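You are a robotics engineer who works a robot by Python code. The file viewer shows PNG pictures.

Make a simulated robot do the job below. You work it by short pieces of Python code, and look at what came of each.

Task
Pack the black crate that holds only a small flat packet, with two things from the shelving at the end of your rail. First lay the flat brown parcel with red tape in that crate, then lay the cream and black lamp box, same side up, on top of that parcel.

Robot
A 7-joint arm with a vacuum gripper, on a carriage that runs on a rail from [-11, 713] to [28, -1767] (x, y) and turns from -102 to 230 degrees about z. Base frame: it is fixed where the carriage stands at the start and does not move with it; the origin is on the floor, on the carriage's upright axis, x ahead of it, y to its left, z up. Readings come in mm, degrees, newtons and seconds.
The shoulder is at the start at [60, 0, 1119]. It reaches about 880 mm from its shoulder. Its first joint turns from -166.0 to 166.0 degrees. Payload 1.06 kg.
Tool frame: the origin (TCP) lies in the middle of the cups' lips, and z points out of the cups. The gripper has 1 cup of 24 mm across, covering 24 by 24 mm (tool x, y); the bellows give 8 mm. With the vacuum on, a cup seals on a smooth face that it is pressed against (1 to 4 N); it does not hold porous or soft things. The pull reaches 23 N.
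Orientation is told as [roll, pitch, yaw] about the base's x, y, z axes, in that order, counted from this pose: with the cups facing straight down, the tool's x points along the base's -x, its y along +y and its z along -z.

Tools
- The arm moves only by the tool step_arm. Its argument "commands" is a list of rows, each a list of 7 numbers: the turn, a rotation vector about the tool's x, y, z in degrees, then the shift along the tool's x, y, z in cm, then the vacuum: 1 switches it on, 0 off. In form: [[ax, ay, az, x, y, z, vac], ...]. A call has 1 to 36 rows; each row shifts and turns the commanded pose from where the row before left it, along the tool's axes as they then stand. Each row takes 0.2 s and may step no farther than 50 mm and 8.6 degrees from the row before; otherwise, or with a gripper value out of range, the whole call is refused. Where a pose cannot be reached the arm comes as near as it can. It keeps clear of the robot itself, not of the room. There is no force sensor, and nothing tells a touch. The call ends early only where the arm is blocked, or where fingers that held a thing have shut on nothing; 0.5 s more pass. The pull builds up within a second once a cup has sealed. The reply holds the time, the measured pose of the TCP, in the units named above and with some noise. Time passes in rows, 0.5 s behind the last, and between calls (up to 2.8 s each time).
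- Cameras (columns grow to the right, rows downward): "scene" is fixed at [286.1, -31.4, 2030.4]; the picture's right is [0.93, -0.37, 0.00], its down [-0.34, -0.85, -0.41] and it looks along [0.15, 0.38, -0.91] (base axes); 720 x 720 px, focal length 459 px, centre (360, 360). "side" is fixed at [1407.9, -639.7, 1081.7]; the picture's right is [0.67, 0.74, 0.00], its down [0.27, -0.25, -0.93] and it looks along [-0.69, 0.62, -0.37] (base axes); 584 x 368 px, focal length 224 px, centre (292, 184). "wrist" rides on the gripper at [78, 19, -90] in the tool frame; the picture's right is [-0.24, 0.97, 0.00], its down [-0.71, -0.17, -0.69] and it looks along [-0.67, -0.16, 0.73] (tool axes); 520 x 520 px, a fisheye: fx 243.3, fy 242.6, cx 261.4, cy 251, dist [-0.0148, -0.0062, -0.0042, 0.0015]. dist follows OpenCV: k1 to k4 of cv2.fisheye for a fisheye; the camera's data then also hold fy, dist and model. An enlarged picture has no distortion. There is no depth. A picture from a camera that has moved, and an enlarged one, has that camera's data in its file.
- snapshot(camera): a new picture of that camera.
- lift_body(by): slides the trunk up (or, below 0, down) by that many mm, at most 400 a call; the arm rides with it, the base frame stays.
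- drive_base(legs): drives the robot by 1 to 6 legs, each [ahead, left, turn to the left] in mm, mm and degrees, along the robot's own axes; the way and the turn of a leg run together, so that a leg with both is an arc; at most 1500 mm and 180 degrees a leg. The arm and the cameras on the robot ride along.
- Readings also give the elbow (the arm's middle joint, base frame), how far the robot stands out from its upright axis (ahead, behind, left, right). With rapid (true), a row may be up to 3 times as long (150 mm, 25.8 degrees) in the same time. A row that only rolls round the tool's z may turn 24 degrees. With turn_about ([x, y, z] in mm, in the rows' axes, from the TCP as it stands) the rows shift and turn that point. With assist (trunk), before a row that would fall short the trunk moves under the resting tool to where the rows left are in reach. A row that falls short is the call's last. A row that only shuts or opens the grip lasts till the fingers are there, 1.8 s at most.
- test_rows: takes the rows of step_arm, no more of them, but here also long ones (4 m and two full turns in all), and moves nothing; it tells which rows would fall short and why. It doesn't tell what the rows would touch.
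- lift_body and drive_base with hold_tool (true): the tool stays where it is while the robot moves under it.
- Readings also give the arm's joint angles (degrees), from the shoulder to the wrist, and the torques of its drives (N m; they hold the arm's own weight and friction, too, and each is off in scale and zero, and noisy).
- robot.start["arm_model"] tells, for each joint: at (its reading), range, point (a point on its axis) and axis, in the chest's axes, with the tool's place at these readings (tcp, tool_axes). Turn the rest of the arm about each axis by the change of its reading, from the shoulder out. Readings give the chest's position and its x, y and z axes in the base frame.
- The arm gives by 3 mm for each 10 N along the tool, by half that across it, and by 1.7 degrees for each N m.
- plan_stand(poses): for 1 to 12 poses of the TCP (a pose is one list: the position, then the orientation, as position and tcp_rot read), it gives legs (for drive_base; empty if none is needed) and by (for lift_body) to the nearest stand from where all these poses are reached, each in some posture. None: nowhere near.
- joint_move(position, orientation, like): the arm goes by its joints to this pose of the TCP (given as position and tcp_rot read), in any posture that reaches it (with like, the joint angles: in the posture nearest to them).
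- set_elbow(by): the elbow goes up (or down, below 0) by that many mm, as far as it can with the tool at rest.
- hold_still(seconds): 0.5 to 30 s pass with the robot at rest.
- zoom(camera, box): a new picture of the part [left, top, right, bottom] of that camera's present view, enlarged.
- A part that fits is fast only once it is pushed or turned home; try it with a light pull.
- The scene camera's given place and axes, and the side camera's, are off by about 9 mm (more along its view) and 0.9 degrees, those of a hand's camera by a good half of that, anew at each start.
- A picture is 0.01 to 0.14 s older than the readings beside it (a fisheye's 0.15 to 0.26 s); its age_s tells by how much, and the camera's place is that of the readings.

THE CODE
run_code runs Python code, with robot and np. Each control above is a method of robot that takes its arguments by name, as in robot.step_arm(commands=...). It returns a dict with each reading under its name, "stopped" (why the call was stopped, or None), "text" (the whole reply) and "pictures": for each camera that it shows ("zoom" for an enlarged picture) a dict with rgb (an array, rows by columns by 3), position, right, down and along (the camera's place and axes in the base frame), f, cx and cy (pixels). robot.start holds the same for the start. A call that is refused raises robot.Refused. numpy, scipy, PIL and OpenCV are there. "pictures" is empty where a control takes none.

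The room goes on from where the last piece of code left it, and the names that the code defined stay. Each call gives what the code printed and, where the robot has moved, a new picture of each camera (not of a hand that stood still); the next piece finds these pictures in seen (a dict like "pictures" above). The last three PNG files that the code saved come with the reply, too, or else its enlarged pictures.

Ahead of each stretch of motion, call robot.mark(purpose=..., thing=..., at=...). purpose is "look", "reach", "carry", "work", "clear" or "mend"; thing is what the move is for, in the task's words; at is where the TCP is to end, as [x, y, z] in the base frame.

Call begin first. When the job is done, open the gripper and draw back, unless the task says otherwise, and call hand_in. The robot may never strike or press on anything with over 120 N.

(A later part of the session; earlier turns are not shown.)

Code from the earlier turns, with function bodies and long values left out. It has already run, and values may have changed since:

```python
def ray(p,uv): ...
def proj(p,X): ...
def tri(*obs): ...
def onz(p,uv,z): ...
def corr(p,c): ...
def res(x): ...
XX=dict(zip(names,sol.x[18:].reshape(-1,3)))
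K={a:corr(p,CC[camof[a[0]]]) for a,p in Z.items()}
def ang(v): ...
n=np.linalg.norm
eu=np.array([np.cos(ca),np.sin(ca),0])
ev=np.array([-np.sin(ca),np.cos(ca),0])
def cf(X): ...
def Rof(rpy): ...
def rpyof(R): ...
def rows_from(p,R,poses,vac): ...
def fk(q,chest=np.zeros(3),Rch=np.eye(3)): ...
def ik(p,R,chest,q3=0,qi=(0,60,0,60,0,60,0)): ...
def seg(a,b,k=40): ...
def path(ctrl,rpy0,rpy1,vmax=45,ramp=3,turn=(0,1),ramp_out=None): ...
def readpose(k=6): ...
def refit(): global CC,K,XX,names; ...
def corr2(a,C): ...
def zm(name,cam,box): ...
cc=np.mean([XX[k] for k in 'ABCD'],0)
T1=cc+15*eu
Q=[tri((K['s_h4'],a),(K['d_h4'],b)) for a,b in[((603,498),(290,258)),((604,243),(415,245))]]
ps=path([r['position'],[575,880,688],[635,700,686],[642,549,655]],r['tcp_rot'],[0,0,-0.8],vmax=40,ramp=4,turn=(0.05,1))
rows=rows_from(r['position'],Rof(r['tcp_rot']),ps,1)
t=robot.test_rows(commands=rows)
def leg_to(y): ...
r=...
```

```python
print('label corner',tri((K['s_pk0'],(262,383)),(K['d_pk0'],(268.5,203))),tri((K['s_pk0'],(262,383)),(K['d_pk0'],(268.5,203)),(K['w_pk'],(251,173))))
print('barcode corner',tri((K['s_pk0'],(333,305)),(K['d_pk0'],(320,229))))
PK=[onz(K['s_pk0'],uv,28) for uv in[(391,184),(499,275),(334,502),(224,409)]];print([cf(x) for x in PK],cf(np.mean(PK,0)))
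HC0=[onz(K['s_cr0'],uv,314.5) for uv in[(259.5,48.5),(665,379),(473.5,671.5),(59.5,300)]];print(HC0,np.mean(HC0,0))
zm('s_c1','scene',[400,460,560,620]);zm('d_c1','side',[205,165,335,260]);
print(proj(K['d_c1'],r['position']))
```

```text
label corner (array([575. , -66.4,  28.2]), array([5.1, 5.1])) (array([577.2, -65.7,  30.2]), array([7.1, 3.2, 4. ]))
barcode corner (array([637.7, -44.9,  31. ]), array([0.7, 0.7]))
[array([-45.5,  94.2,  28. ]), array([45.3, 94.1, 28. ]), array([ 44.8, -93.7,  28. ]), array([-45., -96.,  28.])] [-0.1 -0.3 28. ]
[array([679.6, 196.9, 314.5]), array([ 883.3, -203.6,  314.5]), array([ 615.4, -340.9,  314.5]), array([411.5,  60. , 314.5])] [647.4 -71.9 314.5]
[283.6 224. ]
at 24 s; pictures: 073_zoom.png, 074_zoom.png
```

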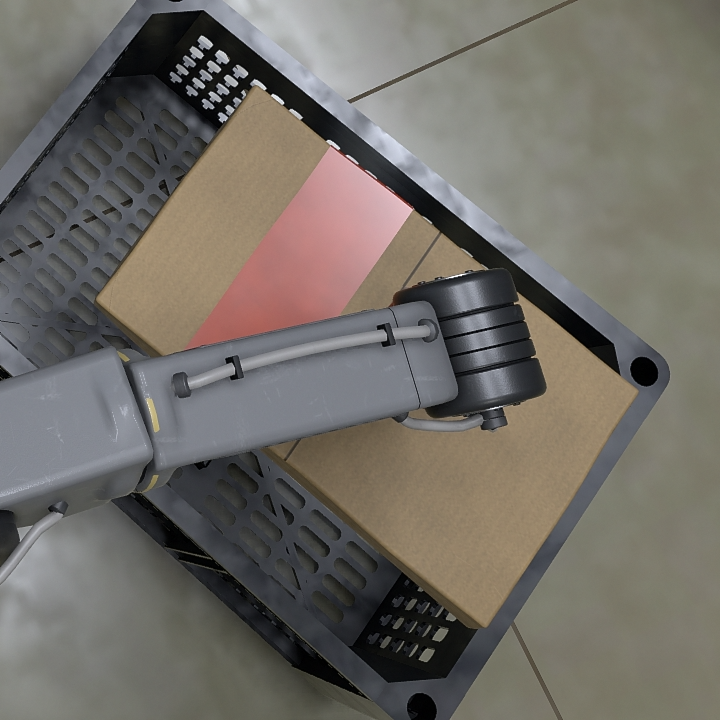

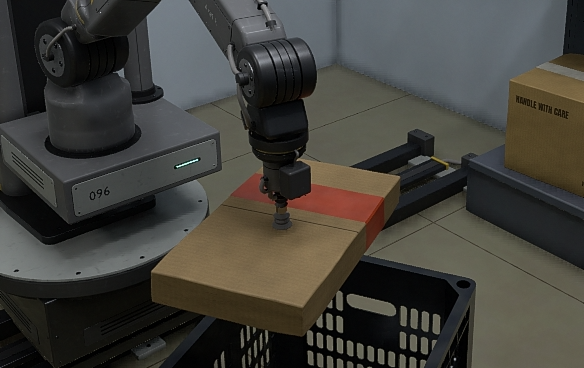

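```python
Q=[tri((K['s_c1'],a),(K['d_c1'],b)) for a,b in[((486,627),(152,272)),((638,391),(302,307)),((255,85),(400,176))]];print(Q)
Q=[x[0] for x in Q];ctr=(Q[0]+Q[2])/2;print('centre',ctr,'angle',ang(Q[1]-Q[2]),ang(Q[1]-Q[0]))
off=np.array(r['position'])-ctr;print('tcp-centre',off,off@eu,off@ev)
T1=np.r_[cc[:2]+off[:2],72.];print(T1)
dy=-62.95-ang(Q[1]-Q[2])
ps=path([r['position'],[T1[0],T1[1],450],[T1[0],T1[1],380],[T1[0],T1[1],250],[T1[0],T1[1],98]],r['tcp_rot'],[0,0,r['tcp_rot'][2]+dy],vmax=38,ramp=3,ramp_out=5,turn=(0,.35))
for p,R in ps: print(p,rpyof(R))
rows=rows_from(r['position'],Rof(r['tcp_rot']),ps,1)
t=robot.test_rows(commands=rows+[[0,0,0,0,0,3,1]]);print(t['text'])
if 'every row' in t['text'] and abs(dy)<3 and n(T1[:2]-[654,-86])<8:
    robot.mark(purpose='carry',thing='flat brown parcel with red tape',at=[float(x) for x in T1])
    r=robot.step_arm(commands=rows);print(r['text'])
    zm('s_c2','scene',[372,445,557,630]);zm('d_c2','side',[205,195,335,290]);
```

```text
[(array([ 636.1, -277.8,  526.3]), array([0.3, 0.3])), (array([ 799.4, -192.9,  528. ]), array([0.4, 0.4])), (array([654.5,  84.5, 525.7]), array([0., 0.]))]
centre [645.3 -96.7 526. ] angle -62.435241590326214 27.47398703781064
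tcp-centre [  8.4 -13.1   2.3] 15.503915196081618 1.5127850588901255
[656.  -85.3  72. ]
[ 654.  -107.1  519.5] [-0.   0.1  0.1]
[ 654.6 -100.2  495.2] [-0.   0.1  0. ]
[655.3 -92.4 461.6] [-0.   0.1 -0.1]
[655.8 -87.3 426.3] [-0.   0.  -0.3]
[656.  -85.5 390.6] [-0.   0.  -0.4]
[656.  -85.3 354.9] [ 0.   0.  -0.4]
[656.  -85.3 319.2] [ 0.   0.  -0.4]
[656.  -85.3 283.5] [ 0.   0.  -0.4]
[656.  -85.3 247.8] [ 0.   0.  -0.4]
[656.  -85.3 212.1] [ 0.   0.  -0.4]
[656.  -85.3 176.9] [ 0.   0.  -0.4]
[656.  -85.3 145. ] [ 0.   0.  -0.4]
[656.  -85.3 119.8] [ 0.   0.  -0.4]
[656.  -85.3 103.6] [ 0.   0.  -0.4]
[656.  -85.3  98. ] [ 0.   0.  -0.4]
every row is in reach
time: 27.7
position: [655.9, -84.5, 97.9]
tcp_rot: [-0.2, 0.1, -0.5]
joint angles: [-5.2, 97.3, -13.0, 38.9, 18.1, 45.2, -5.7]
joint torques: [0.15, -9.3, 0.56, 0.18, 0.04, -0.07, -0.08]
elbow: [383.6, -66.2, 515.7]
joints allow a turn about the tool's z of: [190.0, -180.0]
trunk travel left (down, up): [0.0, 590.0]
robot x, y, heading: [1.8, -88.5, 0.0]
stands out: [703.0, 223.0, 1011.0, 1892.0]
chest position: [2.0, -87.1, 593.3]
chest axes: [[1.0, -0.0002, -0.0003], [0.0002, 1.0, 0.0], [0.0003, 0.0, 1.0]]
at 28 s; pictures: scene, wrist, side, 077_zoom.png, 078_zoom.png
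```

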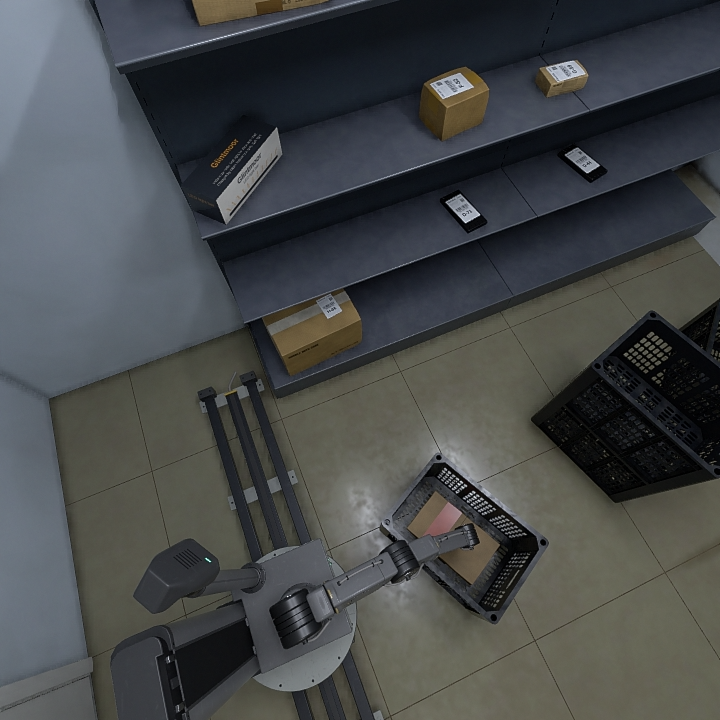

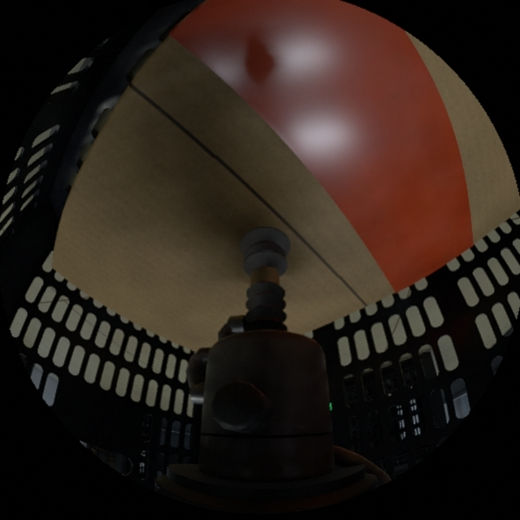

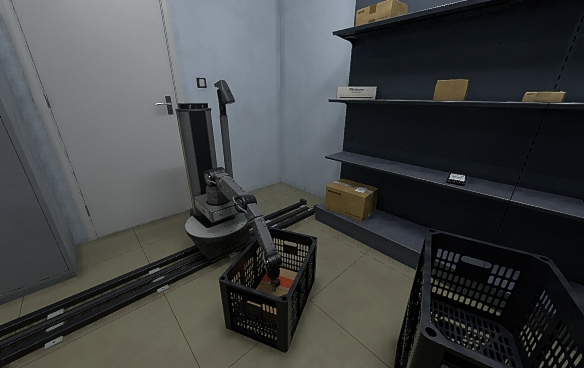

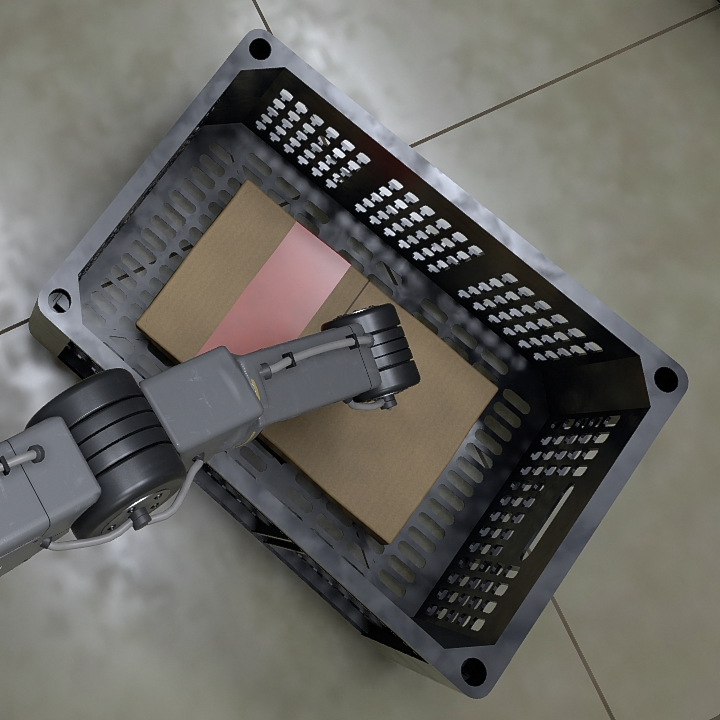

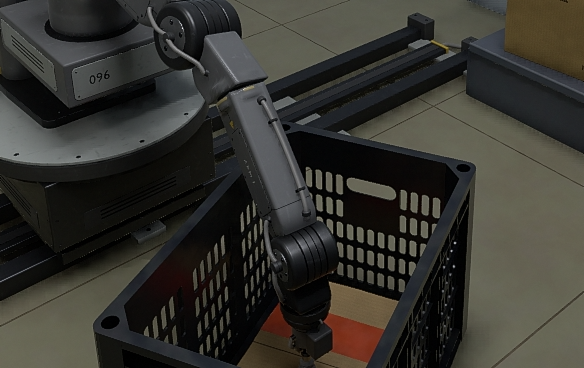

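```python
Q=[onz(K['s_c2'],uv,96) for uv in[(246,180),(499,388),(388,544),(137,322)]];print([cf(x) for x in Q],cf(np.mean(Q,0)))
zm('w_c2b','wrist',[200,180,330,310])
r=robot.step_arm(commands=[[0,0,0,0,0,d,1] for d in(0.7,0.9,0.6,0.3,0.1)]);print(r['text'])
zm('w_c3','wrist',[200,180,330,310]);zm('s_c3','scene',[372,445,557,630]);
```

```text
[array([-156.8,   89. ,   96. ]), array([156.8,  92.4,  96. ]), array([154.4, -95.4,  96. ]), array([-155.9,  -95.5,   96. ])] [-0.4 -2.4 96. ]
time: 28.7
position: [655.7, -83.8, 73.8]
tcp_rot: [0.0, 0.1, -0.4]
joint angles: [-4.2, 103.8, -13.4, 29.4, 17.7, 47.9, -4.3]
joint torques: [-0.4, -5.21, 1.13, 1.67, 0.12, -0.44, -0.02]
elbow: [374.9, -71.7, 479.4]
joints allow a turn about the tool's z of: [180.0, -180.0]
trunk travel left (down, up): [0.0, 590.0]
robot x, y, heading: [1.8, -88.5, 0.0]
stands out: [702.0, 223.0, 1011.0, 1892.0]
chest position: [1.7, -87.1, 593.5]
chest axes: [[1.0, -0.0003, 0.0002], [0.0003, 1.0, 0.0], [-0.0002, 0.0, 1.0]]
at 29 s; pictures: scene, wrist, side, 080_zoom.png, 082_zoom.png, 083_zoom.png
```

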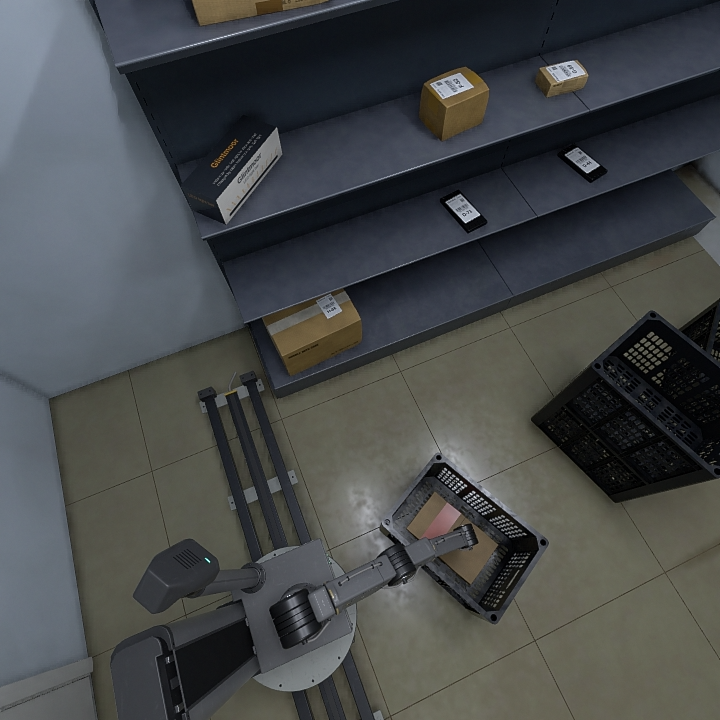

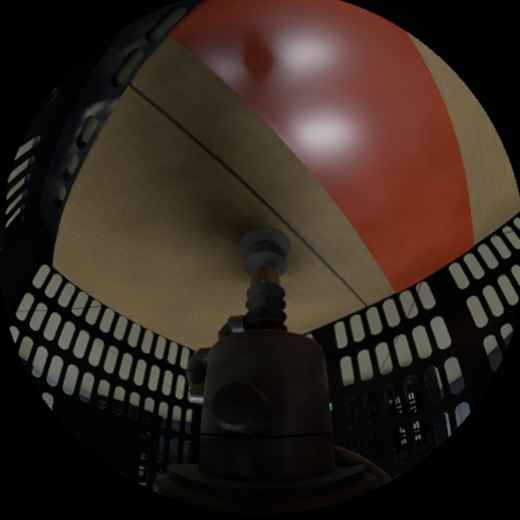

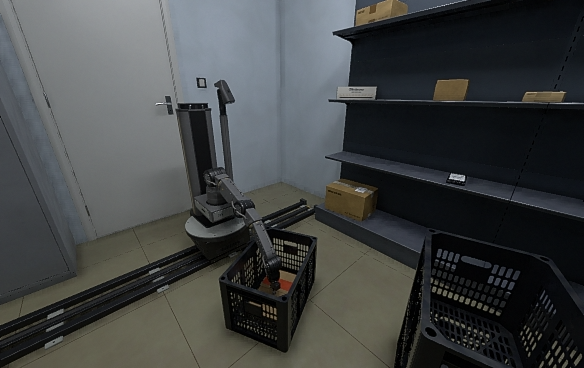

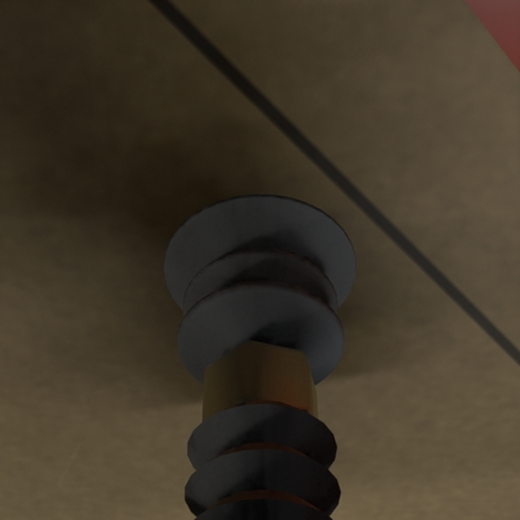

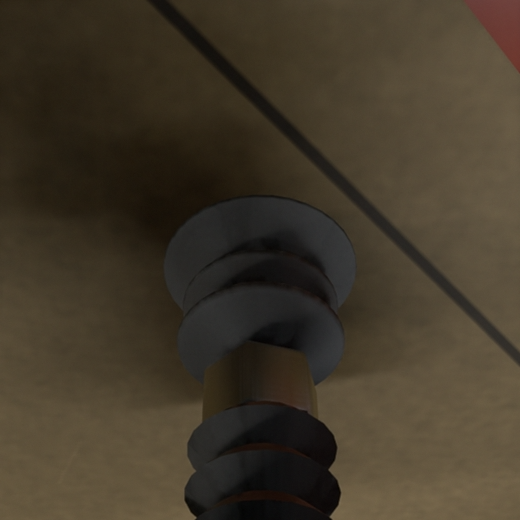

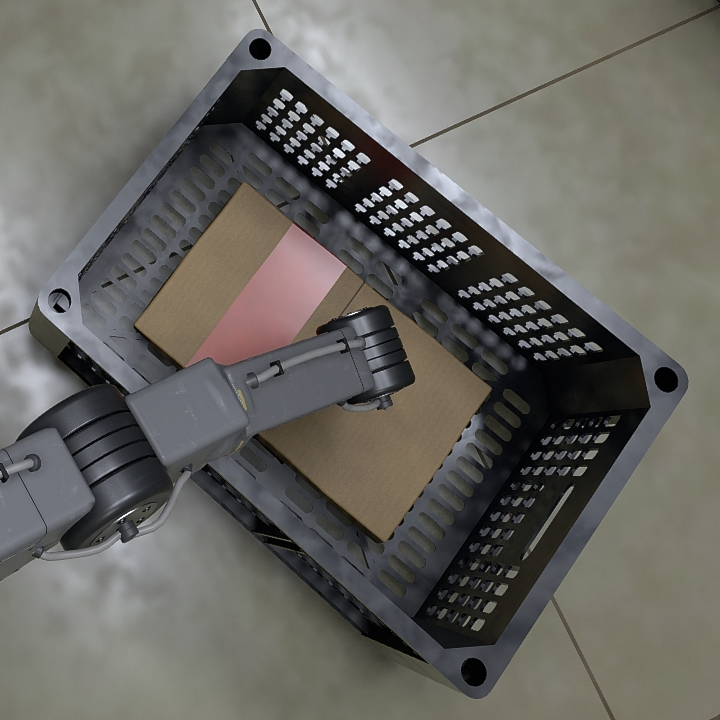

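```python
zl=(XX['L1'][2]+XX['L2'][2])/2
L=[onz(K['s_lamp'],uv,zl) for uv in[(238,517),(551,140),(376,72),(55,438)]];G2=np.mean(L,0);print(L,G2)
ps=path([r['position'],[656,-84,250],[652,-83,430],[520,0,680],[372,112,805]],r['tcp_rot'],[0,0,55],vmax=47,ramp=4,ramp_out=3,turn=(.3,1))
rows=[[0,0,0,0,0,0,0]]*3+rows_from(r['position'],Rof(r['tcp_rot']),ps,0)
for p,R in ps: print(p,rpyof(R))
t=robot.test_rows(commands=rows);print(len(rows),t['text'])
if 'every row' in t['text']:
    robot.mark(purpose='clear',thing='flat brown parcel with red tape',at=[372,112,805])
    r=robot.step_arm(commands=rows);print(r['text'])
    zm('s_c4','scene',[372,445,557,630]);zm('d_c4','side',[225,240,322,301]);
```

```text
[array([ 259.5,  863.7, 1154.2]), array([ 478. , 1050. , 1154.2]), array([ 407.3, 1135.6, 1154.2]), array([ 189.1,  947.5, 1154.2])] [ 333.5  999.2 1154.2]
[655.7 -83.8  82.8] [ 0.   0.1 -0.4]
[655.7 -83.8 108.5] [ 0.   0.1 -0.4]
[655.6 -83.8 147. ] [ 0.   0.1 -0.4]
[655.  -83.5 192.3] [ 0.   0.1 -0.4]
[653.6 -82.7 238.5] [ 0.   0.1 -0.4]
[650.9 -81.2 284.6] [ 0.   0.1 -0.4]
[646.  -78.4 330.5] [ 0.   0.1 -0.4]
[638.5 -73.8 375.9] [0.  0.1 2.3]
[628.  -67.4 420.5] [0.  0.1 5.7]
[614.6 -59.1 463.9] [0.  0.1 9.9]
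[598.6 -49.1 506.2] [ 0.   0.1 14.5]
[580.2 -37.2 546.9] [ 0.   0.1 19.6]
[559.5 -23.5 585.8] [ 0.   0.1 24.8]
[536.6  -7.9 622.9] [ 0.   0.  30.2]
[512.    9.2 658. ] [ 0.   0.  35.5]
[485.8  27.9 691.3] [ 0.   0.  40.5]
[458.3  47.8 722.7] [ 0.   0.  45.1]
[429.7  68.8 752.3] [ 0.   0.  49.2]
[401.2  90.  779.4] [ 0.   0.  52.5]
[379.9 106.  798.3] [ 0.   0.  54.4]
[372. 112. 805.] [ 0.  0. 55.]
24 every row is in reach
time: 34.5
position: [369.1, 111.1, 800.0]
tcp_rot: [-0.2, -0.1, 54.9]
joint angles: [-33.7, -2.3, -0.9, 86.3, -0.2, 95.8, -22.1]
joint torques: [0.46, -6.48, 0.47, -6.57, 0.07, -0.01, -0.08]
elbow: [81.0, -73.4, 923.2]
joints allow a turn about the tool's z of: [190.0, -150.0]
trunk travel left (down, up): [0.0, 590.0]
robot x, y, heading: [1.8, -88.5, 0.0]
stands out: [420.0, 223.0, 1011.0, 1892.0]
chest position: [0.4, -88.5, 593.0]
chest axes: [[1.0, -0.0002, 0.0], [0.0002, 1.0, 0.0], [0.0, 0.0, 1.0]]
at 34 s; pictures: scene, wrist, side, 087_zoom.png, 088_zoom.png
```

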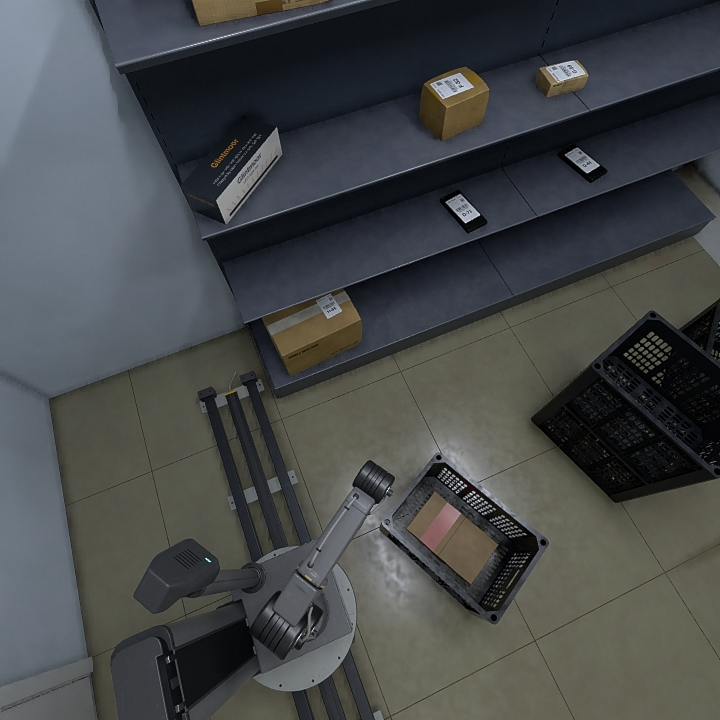

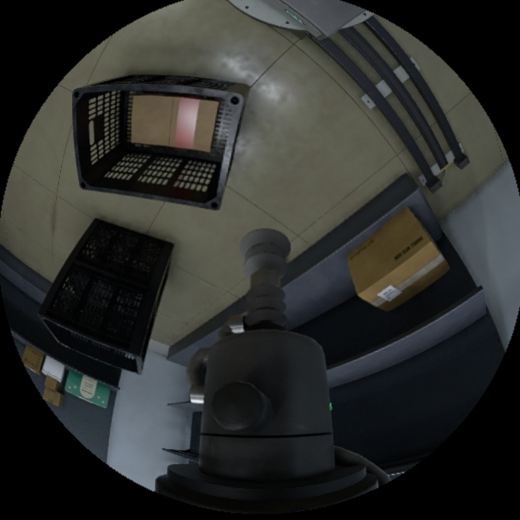

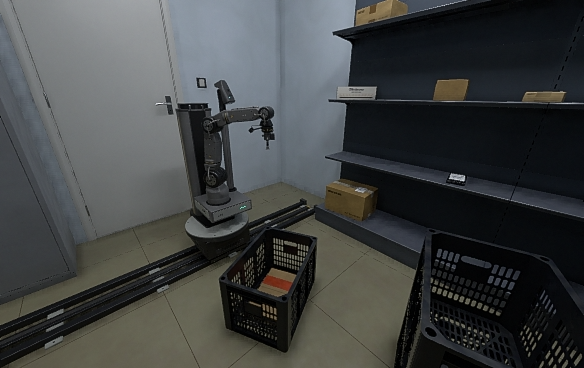

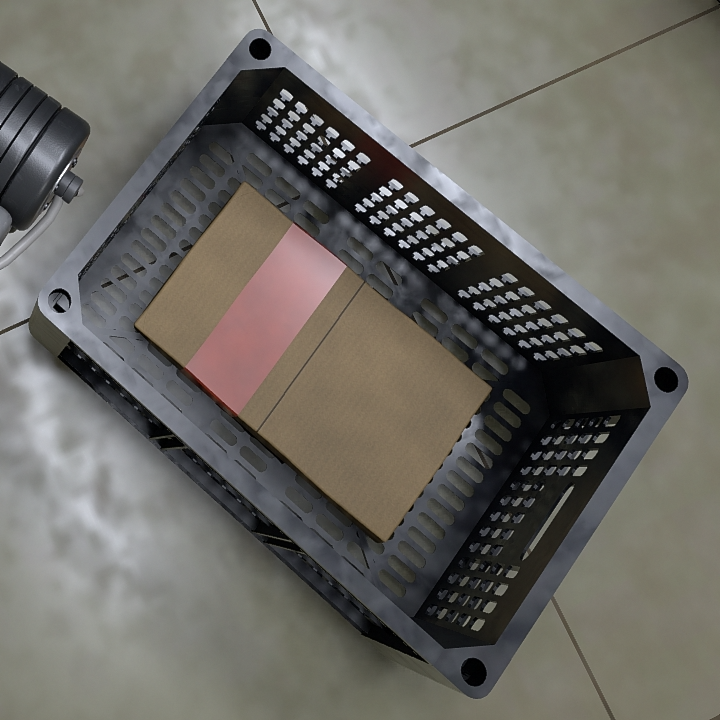

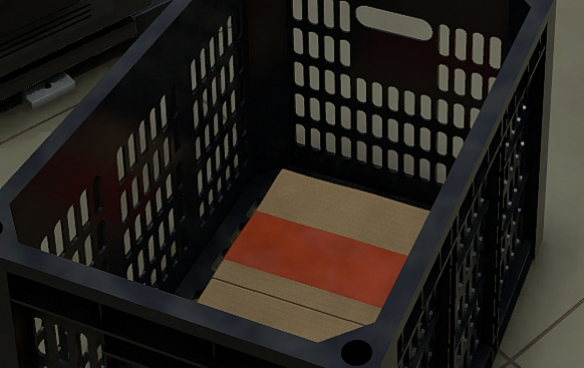

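```python
print(tri((K['s_c4'],(135,323)),(K['d_c4'],(282,169))),tri((K['s_c4'],(259,429)),(K['d_c4'],(212,278))))
robot.mark(purpose='reach',thing='cream and black lamp box',at=[float(x) for x in G2])
r=robot.lift_body(by=400);print(r['text'])
if not r['stopped']:
    r=robot.drive_base(legs=[leg_to(560)]);print(r['text'])
    zm('s_l0','scene',[170,100,330,260]);zm('d_l0','side',[290,15,450,115]);zm('w_l0','wrist',[230,130,500,400]);
    print([proj(K['w_l0'],x) for x in L])
```

```text
(array([491.2,  23. ,  73.1]), array([1., 1.])) (array([ 564.7, -115.5,   75.1]), array([1.3, 1.3]))
time: 39.9
position: [369.8, 111.7, 1199.7]
tcp_rot: [-0.2, 0.0, 54.9]
joint angles: [-36.1, -2.3, -3.2, 86.5, -0.2, 95.6, -22.0]
joint torques: [0.25, -6.82, 0.63, -6.71, -0.01, 0.07, -0.06]
elbow: [81.9, -74.4, 1327.2]
trunk travel left (down, up): [-400.0, 190.0]
robot x, y, heading: [1.8, -88.5, 0.0]
stands out: [421.0, 223.0, 1011.0, 1892.0]
chest position: [1.5, -86.3, 993.2]
chest axes: [[1.0, -0.0002, 0.0], [0.0002, 1.0, 0.0], [0.0, 0.0, 1.0]]
time: 43.8
position: [359.1, 777.3, 1200.3]
tcp_rot: [-0.2, -0.1, 55.0]
joint angles: [-36.1, -2.3, -3.2, 86.4, -0.2, 95.7, -22.0]
joint torques: [0.03, -6.93, 0.76, -6.51, 0.02, 0.01, -0.04]
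elbow: [71.5, 592.5, 1326.3]
trunk travel left (down, up): [-400.0, 190.0]
robot x, y, heading: [-12.8, 580.6, -0.1]
stands out: [421.0, 223.0, 346.0, 2557.0]
chest position: [-10.3, 578.4, 993.9]
chest axes: [[1.0, 0.0029, -0.0001], [-0.0029, 1.0, 0.0001], [0.0001, -0.0001, 1.0]]
[array([377.6, 218.5]), array([306.8, 317.6]), array([346.3, 318.3]), array([472.2, 220.7])]
at 44 s; pictures: scene, wrist, side, 092_zoom.png, 093_zoom.png, 094_zoom.png
```

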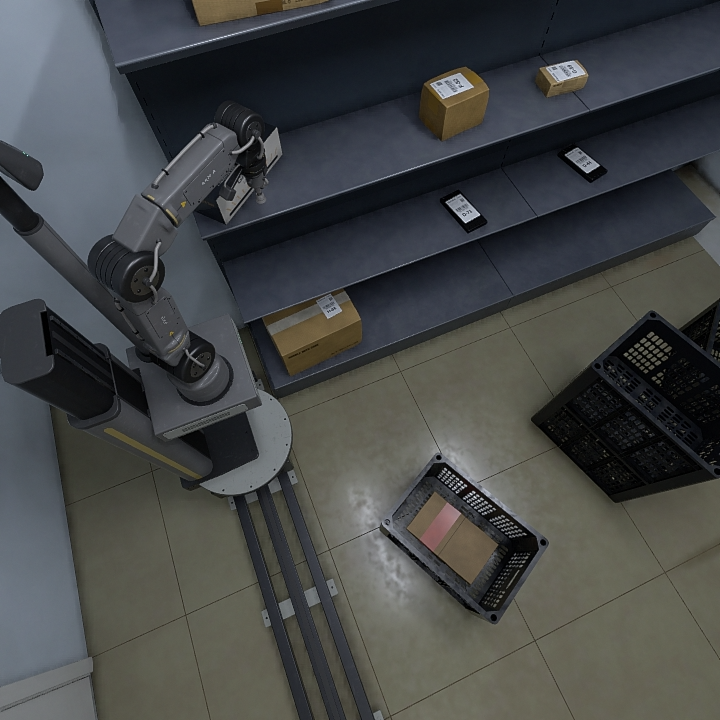

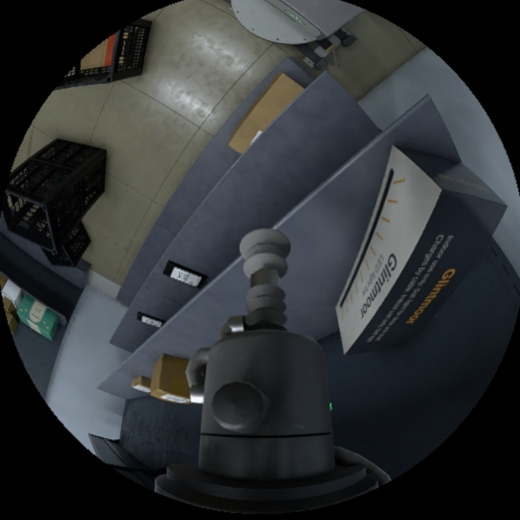

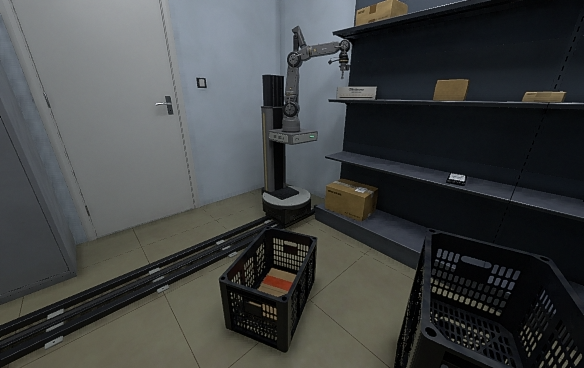

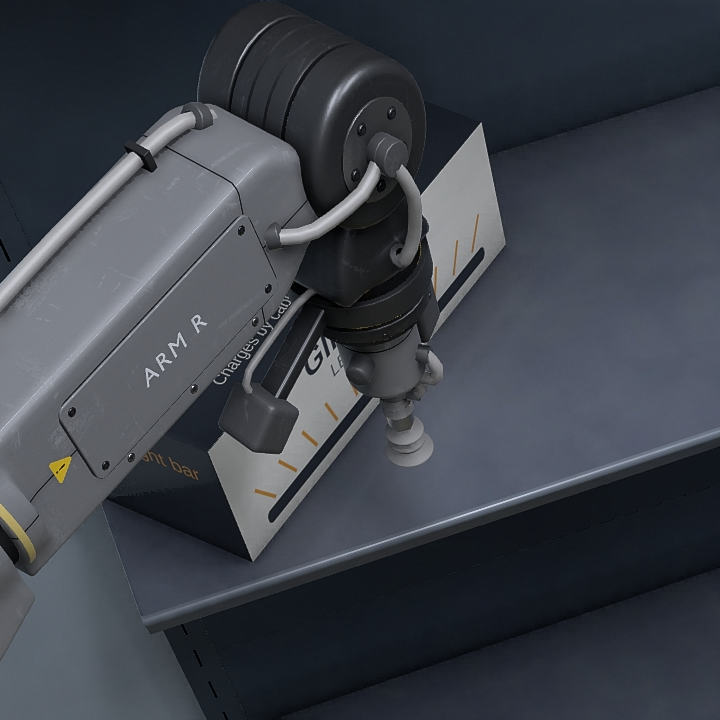

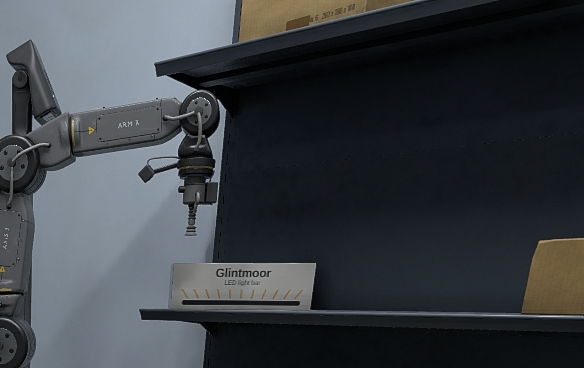

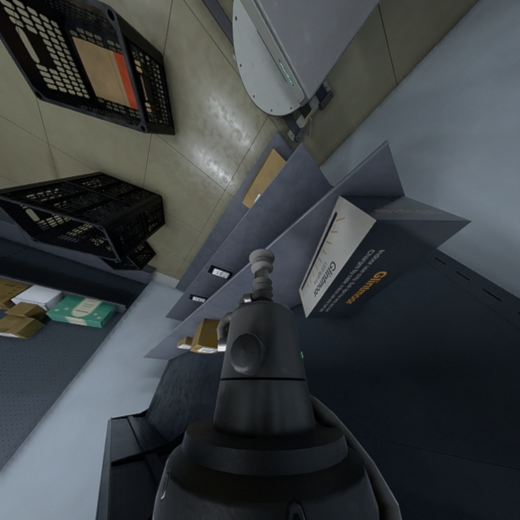

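```python
cup,e=tri((K['s_l0'],(409.5,449)),(K['d_l0'],(190.5,235.5)));print(cup,e,r['position'])
pn=(cup+np.array(r['position']))/2
ps=path([pn,[345,900,1198],[G2[0],G2[1]-12,1195],[G2[0],G2[1],1182],[G2[0],G2[1],1162]],r['tcp_rot'],[0,0,80],vmax=40,ramp=3,ramp_out=4,turn=(0,.85))
ps=ps[:-1]+[(np.r_[G2[:2],z],Rof([0,0,80])) for z in(1159,1154.5,1152,1151,1151,1151)]
for p,R in ps: print(p,rpyof(R))
rows=rows_from(pn,Rof(r['tcp_rot']),ps,[0]*(len(ps)-4)+[1]*4)
t=robot.test_rows(commands=rows);print(len(rows),t['text'])
if 'every row' in t['text'] and n(cup-r['position'])<4:
    robot.mark(purpose='reach',thing='cream and black lamp box',at=[float(x) for x in G2])
    r=robot.step_arm(commands=rows);print(r['text'])
    zm('s_l1','scene',[170,100,310,240]);zm('d_l1','side',[290,15,450,115]);zm('w_l1','wrist',[200,180,330,310]);
```

```text
[ 359.   779.5 1198.5] [0.1 0.1] [359.1, 777.3, 1200.3]
[ 357.9  788.  1199.3] [-0.2 -0.1 55.7]
[ 354.9  814.  1199. ] [-0.2 -0.1 58.2]
[ 350.7  849.7 1198.4] [-0.1 -0.1 62.9]
[ 346.3  886.5 1197.6] [-0.1 -0.  68.5]
[ 341.8  923.4 1196.4] [-0.1 -0.  73.9]
[ 337.4  959.4 1193.7] [-0.  -0.  78.2]
[ 334.2  989.  1186.4] [ 0.  0. 80.]
[ 333.5  998.9 1169.2] [ 0.  0. 80.]
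[ 333.5  999.2 1159. ] [ 0.  0. 80.]
[ 333.5  999.2 1154.5] [ 0.  0. 80.]
[ 333.5  999.2 1152. ] [ 0.  0. 80.]
[ 333.5  999.2 1151. ] [ 0.  0. 80.]
[ 333.5  999.2 1151. ] [ 0.  0. 80.]
[ 333.5  999.2 1151. ] [ 0.  0. 80.]
14 every row is in reach
time: 46.7
position: [332.7, 999.3, 1153.1]
tcp_rot: [0.1, -0.1, 80.0]
joint angles: [-49.8, 23.0, 9.6, 62.2, -3.7, 95.0, -21.5]
joint torques: [0.09, -0.5, 0.61, 2.89, 0.0, 0.09, -0.05]
elbow: [150.5, 705.6, 1282.2]
joints allow a turn about the tool's z of: [200.0, -160.0]
trunk travel left (down, up): [-400.0, 190.0]
robot x, y, heading: [-12.8, 580.9, -0.1]
stands out: [395.0, 223.0, 471.0, 2557.0]
chest position: [-10.5, 578.7, 993.9]
chest axes: [[1.0, 0.0029, 0.0001], [-0.0029, 1.0, 0.0001], [-0.0001, -0.0001, 1.0]]
at 47 s; pictures: scene, wrist, side, 098_zoom.png, 099_zoom.png, 100_zoom.png
```

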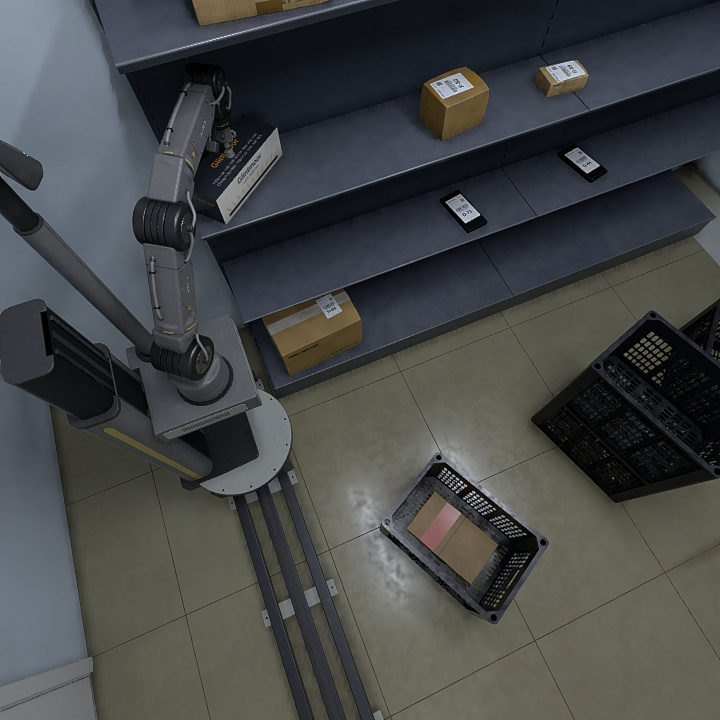

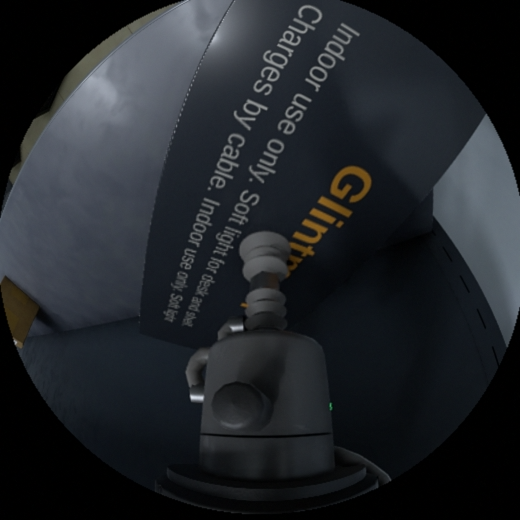

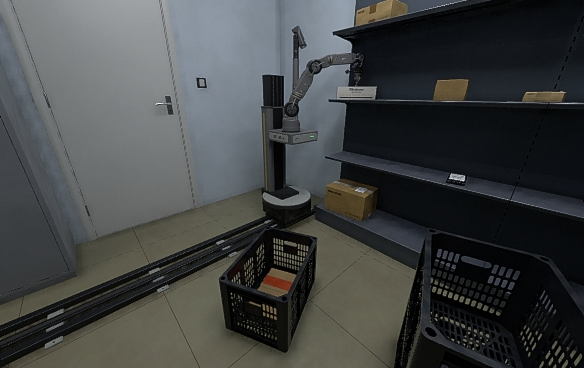

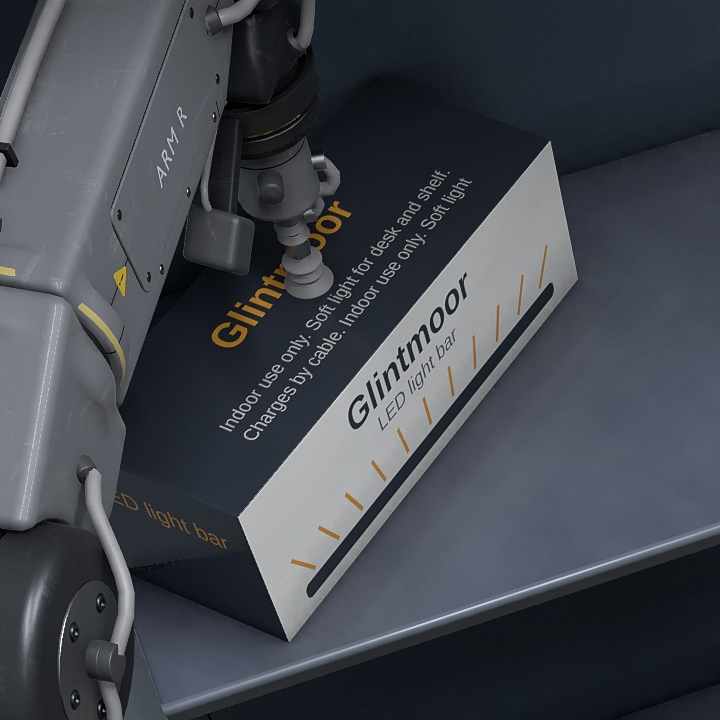

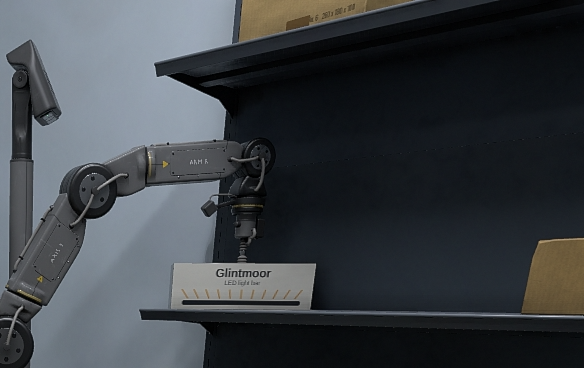

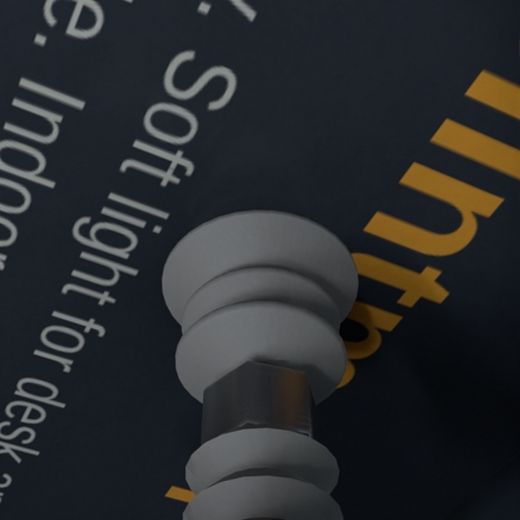

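```python
T2=np.r_[cc[:2],163.]
p=np.array(r['position']);Rn=Rof(r['tcp_rot'])
ps=[(p+d,Rn) for d in([0,0,4],[0,-1,11],[0,-4,21],[0,-9,29],[0,-12,32])]
robot.mark(purpose='carry',thing='cream and black lamp box',at=[float(x) for x in T2])
r=robot.step_arm(commands=rows_from(p,Rn,ps,1));print(r['text'])
zm('s_l2','scene',[170,100,310,240]);zm('d_l2','side',[305,45,402,106]);
```

```text
time: 48.1
position: [333.2, 987.7, 1184.3]
tcp_rot: [0.2, 0.0, 80.0]
joint angles: [-49.1, 22.5, 9.6, 57.8, -3.6, 100.0, -22.4]
joint torques: [0.11, -3.89, 0.66, 0.46, 0.02, -0.07, -0.06]
elbow: [150.3, 703.7, 1284.7]
joints allow a turn about the tool's z of: [200.0, -160.0]
trunk travel left (down, up): [-400.0, 190.0]
robot x, y, heading: [-12.8, 580.9, -0.1]
stands out: [396.0, 223.0, 460.0, 2557.0]
chest position: [-10.3, 578.9, 993.8]
chest axes: [[1.0, 0.0029, -0.0002], [-0.0029, 1.0, -0.0001], [0.0002, 0.0001, 1.0]]
at 48 s; pictures: scene, wrist, side, 103_zoom.png, 104_zoom.png
```

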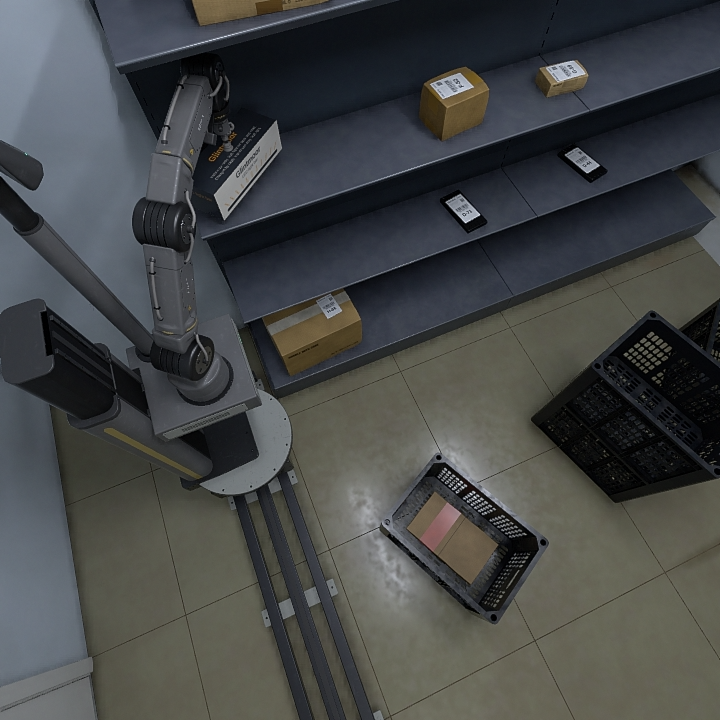

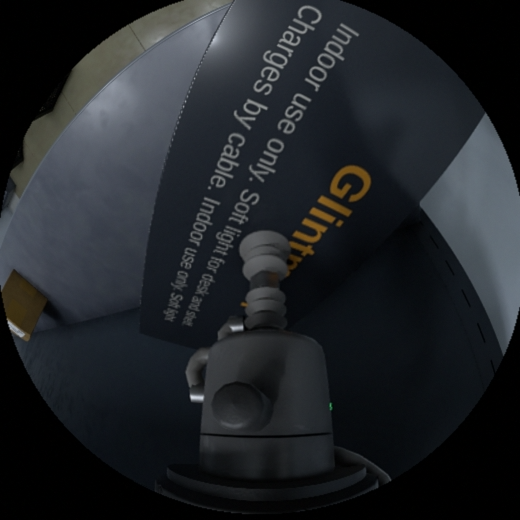

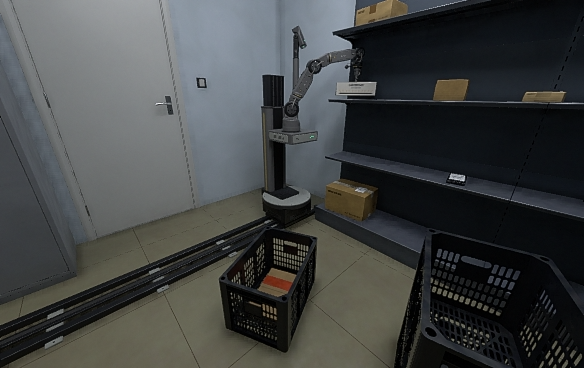

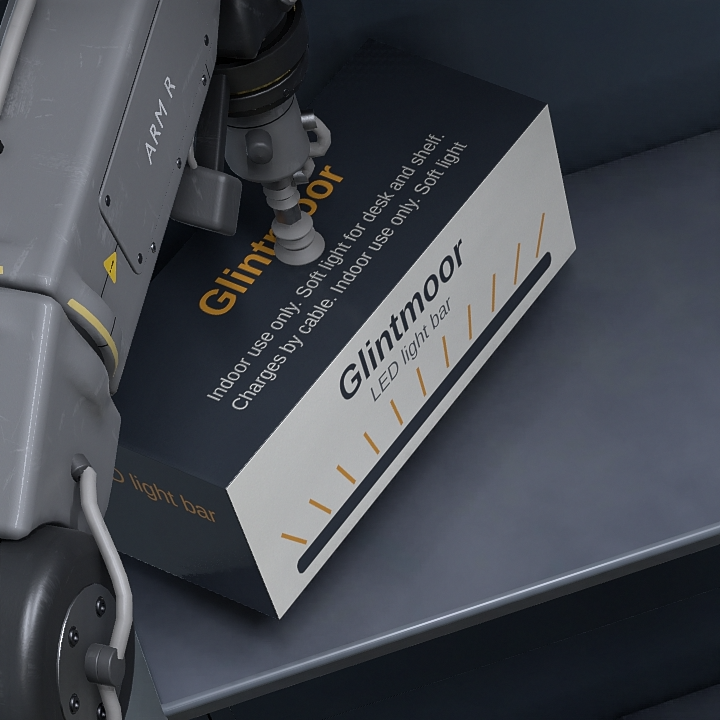

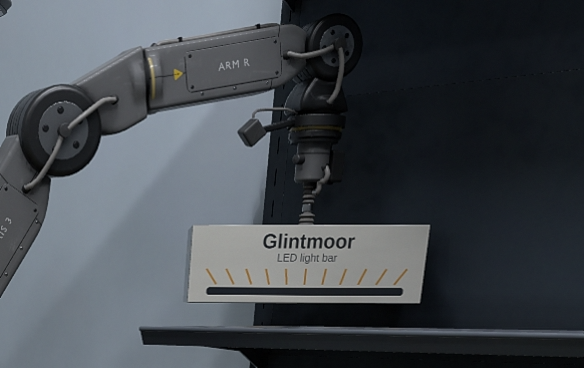

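```python
ps=path([r['position'],[385,880,1188],[540,720,1190],[625,610,1165],[637,560,1100]],r['tcp_rot'],[0,0,-23.5],vmax=36,ramp=3,ramp_out=3,turn=(0,1))
cor=[Rof([0,0,80]).T@(x-G2) for x in L]
for p,R in ps: print(p,rpyof(R),'max y',round(max((p+R@c)[1] for c in cor)))
rows=rows_from(r['position'],Rof(r['tcp_rot']),ps,1)
mx=max(n(x[:3]) for x in rows);print(mx)
if mx>8.5:
    ps=path([r['position'],[385,880,1188],[540,720,1190],[625,610,1165],[637,560,1100]],r['tcp_rot'],[0,0,-23.5],vmax=33,ramp=3,ramp_out=3,turn=(0,1));rows=rows_from(r['position'],Rof(r['tcp_rot']),ps,1)
t=robot.test_rows(commands=rows);print(len(rows),t['text'])
if 'every row' in t['text']:
    robot.mark(purpose='carry',thing='cream and black lamp box',at=[float(x) for x in T2])
    r=robot.step_arm(commands=rows);print(r['text'])
```

```text
[ 337.2  979.6 1184.6] [ 0.2  0.  79.1] max y 1115
[ 348.6  957.8 1185.3] [ 0.2  0.  76.3] max y 1089
[ 365.5  928.8 1186.1] [ 0.2  0.  71.6] max y 1053
[ 384.4  899.6 1186.8] [ 0.2  0.  65.8] max y 1014
[ 404.6  871.3 1187.2] [ 0.2  0.  59.2] max y 973
[ 425.8  843.7 1187.3] [ 0.2  0.  52. ] max y 929
[ 447.9  816.8 1187.1] [ 0.1  0.  44.4] max y 885
[ 470.7  790.5 1186.5] [ 0.1  0.  36.4] max y 853
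[ 493.8  764.5 1185.4] [ 0.1  0.  28.3] max y 846
[ 517.   738.7 1183.8] [ 0.1  0.  20.1] max y 838
[ 539.9  712.6 1181.3] [ 0.1  0.  12.1] max y 827
[ 562.3  686.3 1177.4] [0.  0.  4.5] max y 813
[ 583.4  659.4 1170.9] [ 0.   0.  -2.7] max y 796
[ 602.7  632.4 1160.6] [ 0.   0.  -9.3] max y 776
[ 618.7  605.8 1145. ] [  0.    0.  -15.1] max y 754
[ 630.1  581.7 1124.7] [  0.    0.  -19.8] max y 733
[ 635.6  565.5 1107. ] [  0.    0.  -22.6] max y 718
[ 637.  560. 1100.] [  0.    0.  -23.5] max y 712
8.129495050442337
18 every row is in reach
time: 52.6
position: [637.3, 557.2, 1101.8]
tcp_rot: [0.3, -0.2, -23.2]
joint angles: [-4.2, 41.7, -16.0, 41.6, 10.8, 97.4, 17.0]
joint torques: [0.55, -6.0, 0.63, 0.45, 0.01, -0.12, -0.09]
elbow: [300.4, 585.3, 1215.8]
joints allow a turn about the tool's z of: [160.0, -200.0]
trunk travel left (down, up): [-400.0, 190.0]
robot x, y, heading: [-12.8, 580.9, -0.1]
stands out: [691.0, 223.0, 346.0, 2557.0]
chest position: [-10.3, 578.8, 993.8]
chest axes: [[1.0, 0.0029, -0.0002], [-0.0029, 1.0, 0.0], [0.0002, 0.0, 1.0]]
at 53 s; pictures: scene, wrist, side
```

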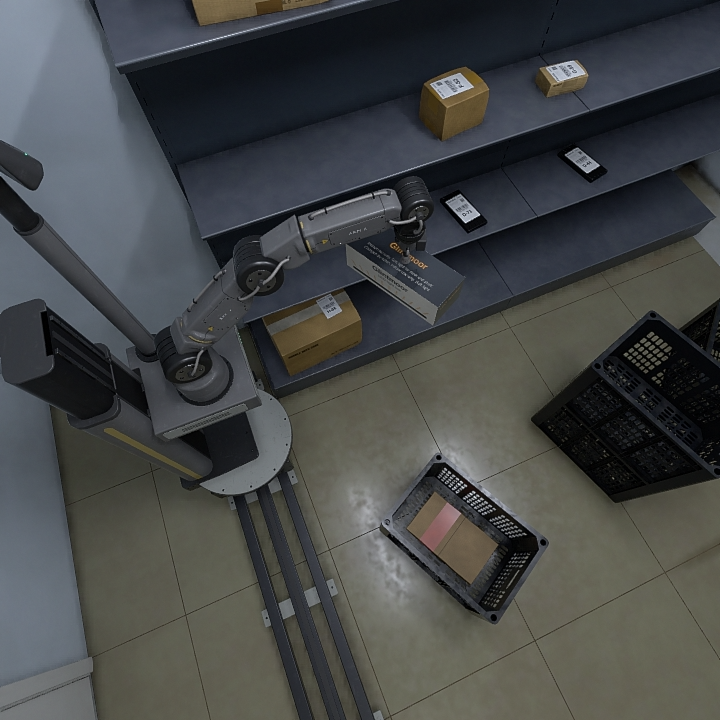

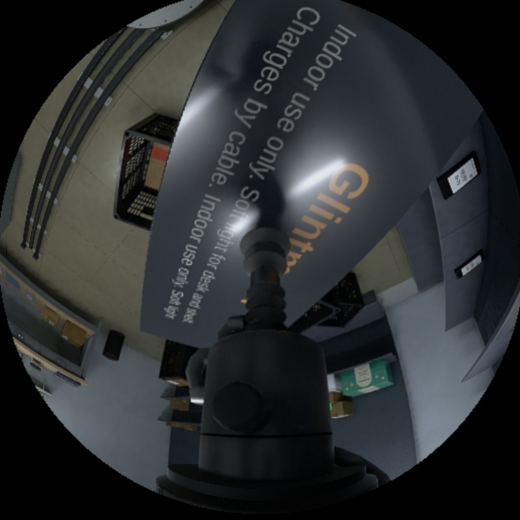

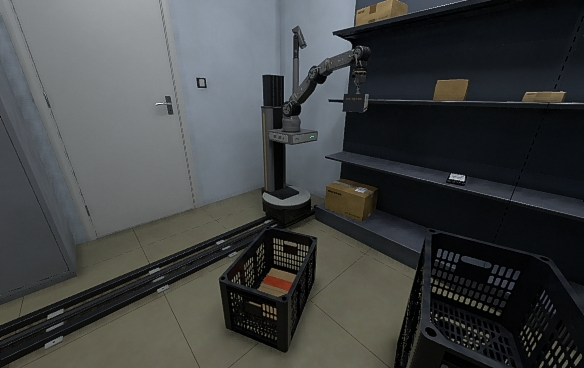

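```python
robot.mark(purpose='carry',thing='cream and black lamp box',at=[float(x) for x in T2])
r=robot.drive_base(legs=[leg_to(581+(T2[1]-558)+8)]);print(r['text'])
if not r['stopped']:
    r=robot.lift_body(by=-400);print(r['text'])
    zm('s_m1','scene',[410,455,590,635]);zm('d_m1','side',[205,140,335,235]);
```

```text
time: 56.2
position: [647.5, -65.9, 1100.8]
tcp_rot: [0.1, -0.3, -23.5]
joint angles: [-4.2, 41.6, -16.0, 41.9, 10.7, 97.3, 16.9]
joint torques: [0.32, -5.94, 0.64, 0.02, 0.08, 0.03, -0.05]
elbow: [307.7, -34.6, 1216.6]
trunk travel left (down, up): [-400.0, 190.0]
robot x, y, heading: [1.1, -38.5, -0.3]
stands out: [690.0, 223.0, 965.0, 1940.0]
chest position: [1.3, -40.5, 993.0]
chest axes: [[1.0, -0.0033, -0.0003], [0.0033, 1.0, 0.0001], [0.0003, -0.0001, 1.0]]
time: 61.5
position: [647.3, -65.7, 701.8]
tcp_rot: [0.1, -0.3, -23.5]
joint angles: [-4.2, 41.8, -16.2, 41.6, 10.9, 97.4, 16.9]
joint torques: [0.59, -5.72, 0.76, 0.08, -0.08, 0.05, 0.0]
elbow: [306.9, -33.5, 816.1]
trunk travel left (down, up): [0.0, 590.0]
robot x, y, heading: [1.1, -39.0, -0.3]
stands out: [690.0, 223.0, 965.0, 1939.0]
chest position: [0.4, -40.2, 594.7]
chest axes: [[1.0, -0.0032, -0.0002], [0.0032, 1.0, 0.0], [0.0002, 0.0, 1.0]]
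at 62 s; pictures: scene, wrist, side, 111_zoom.png, 112_zoom.png
```

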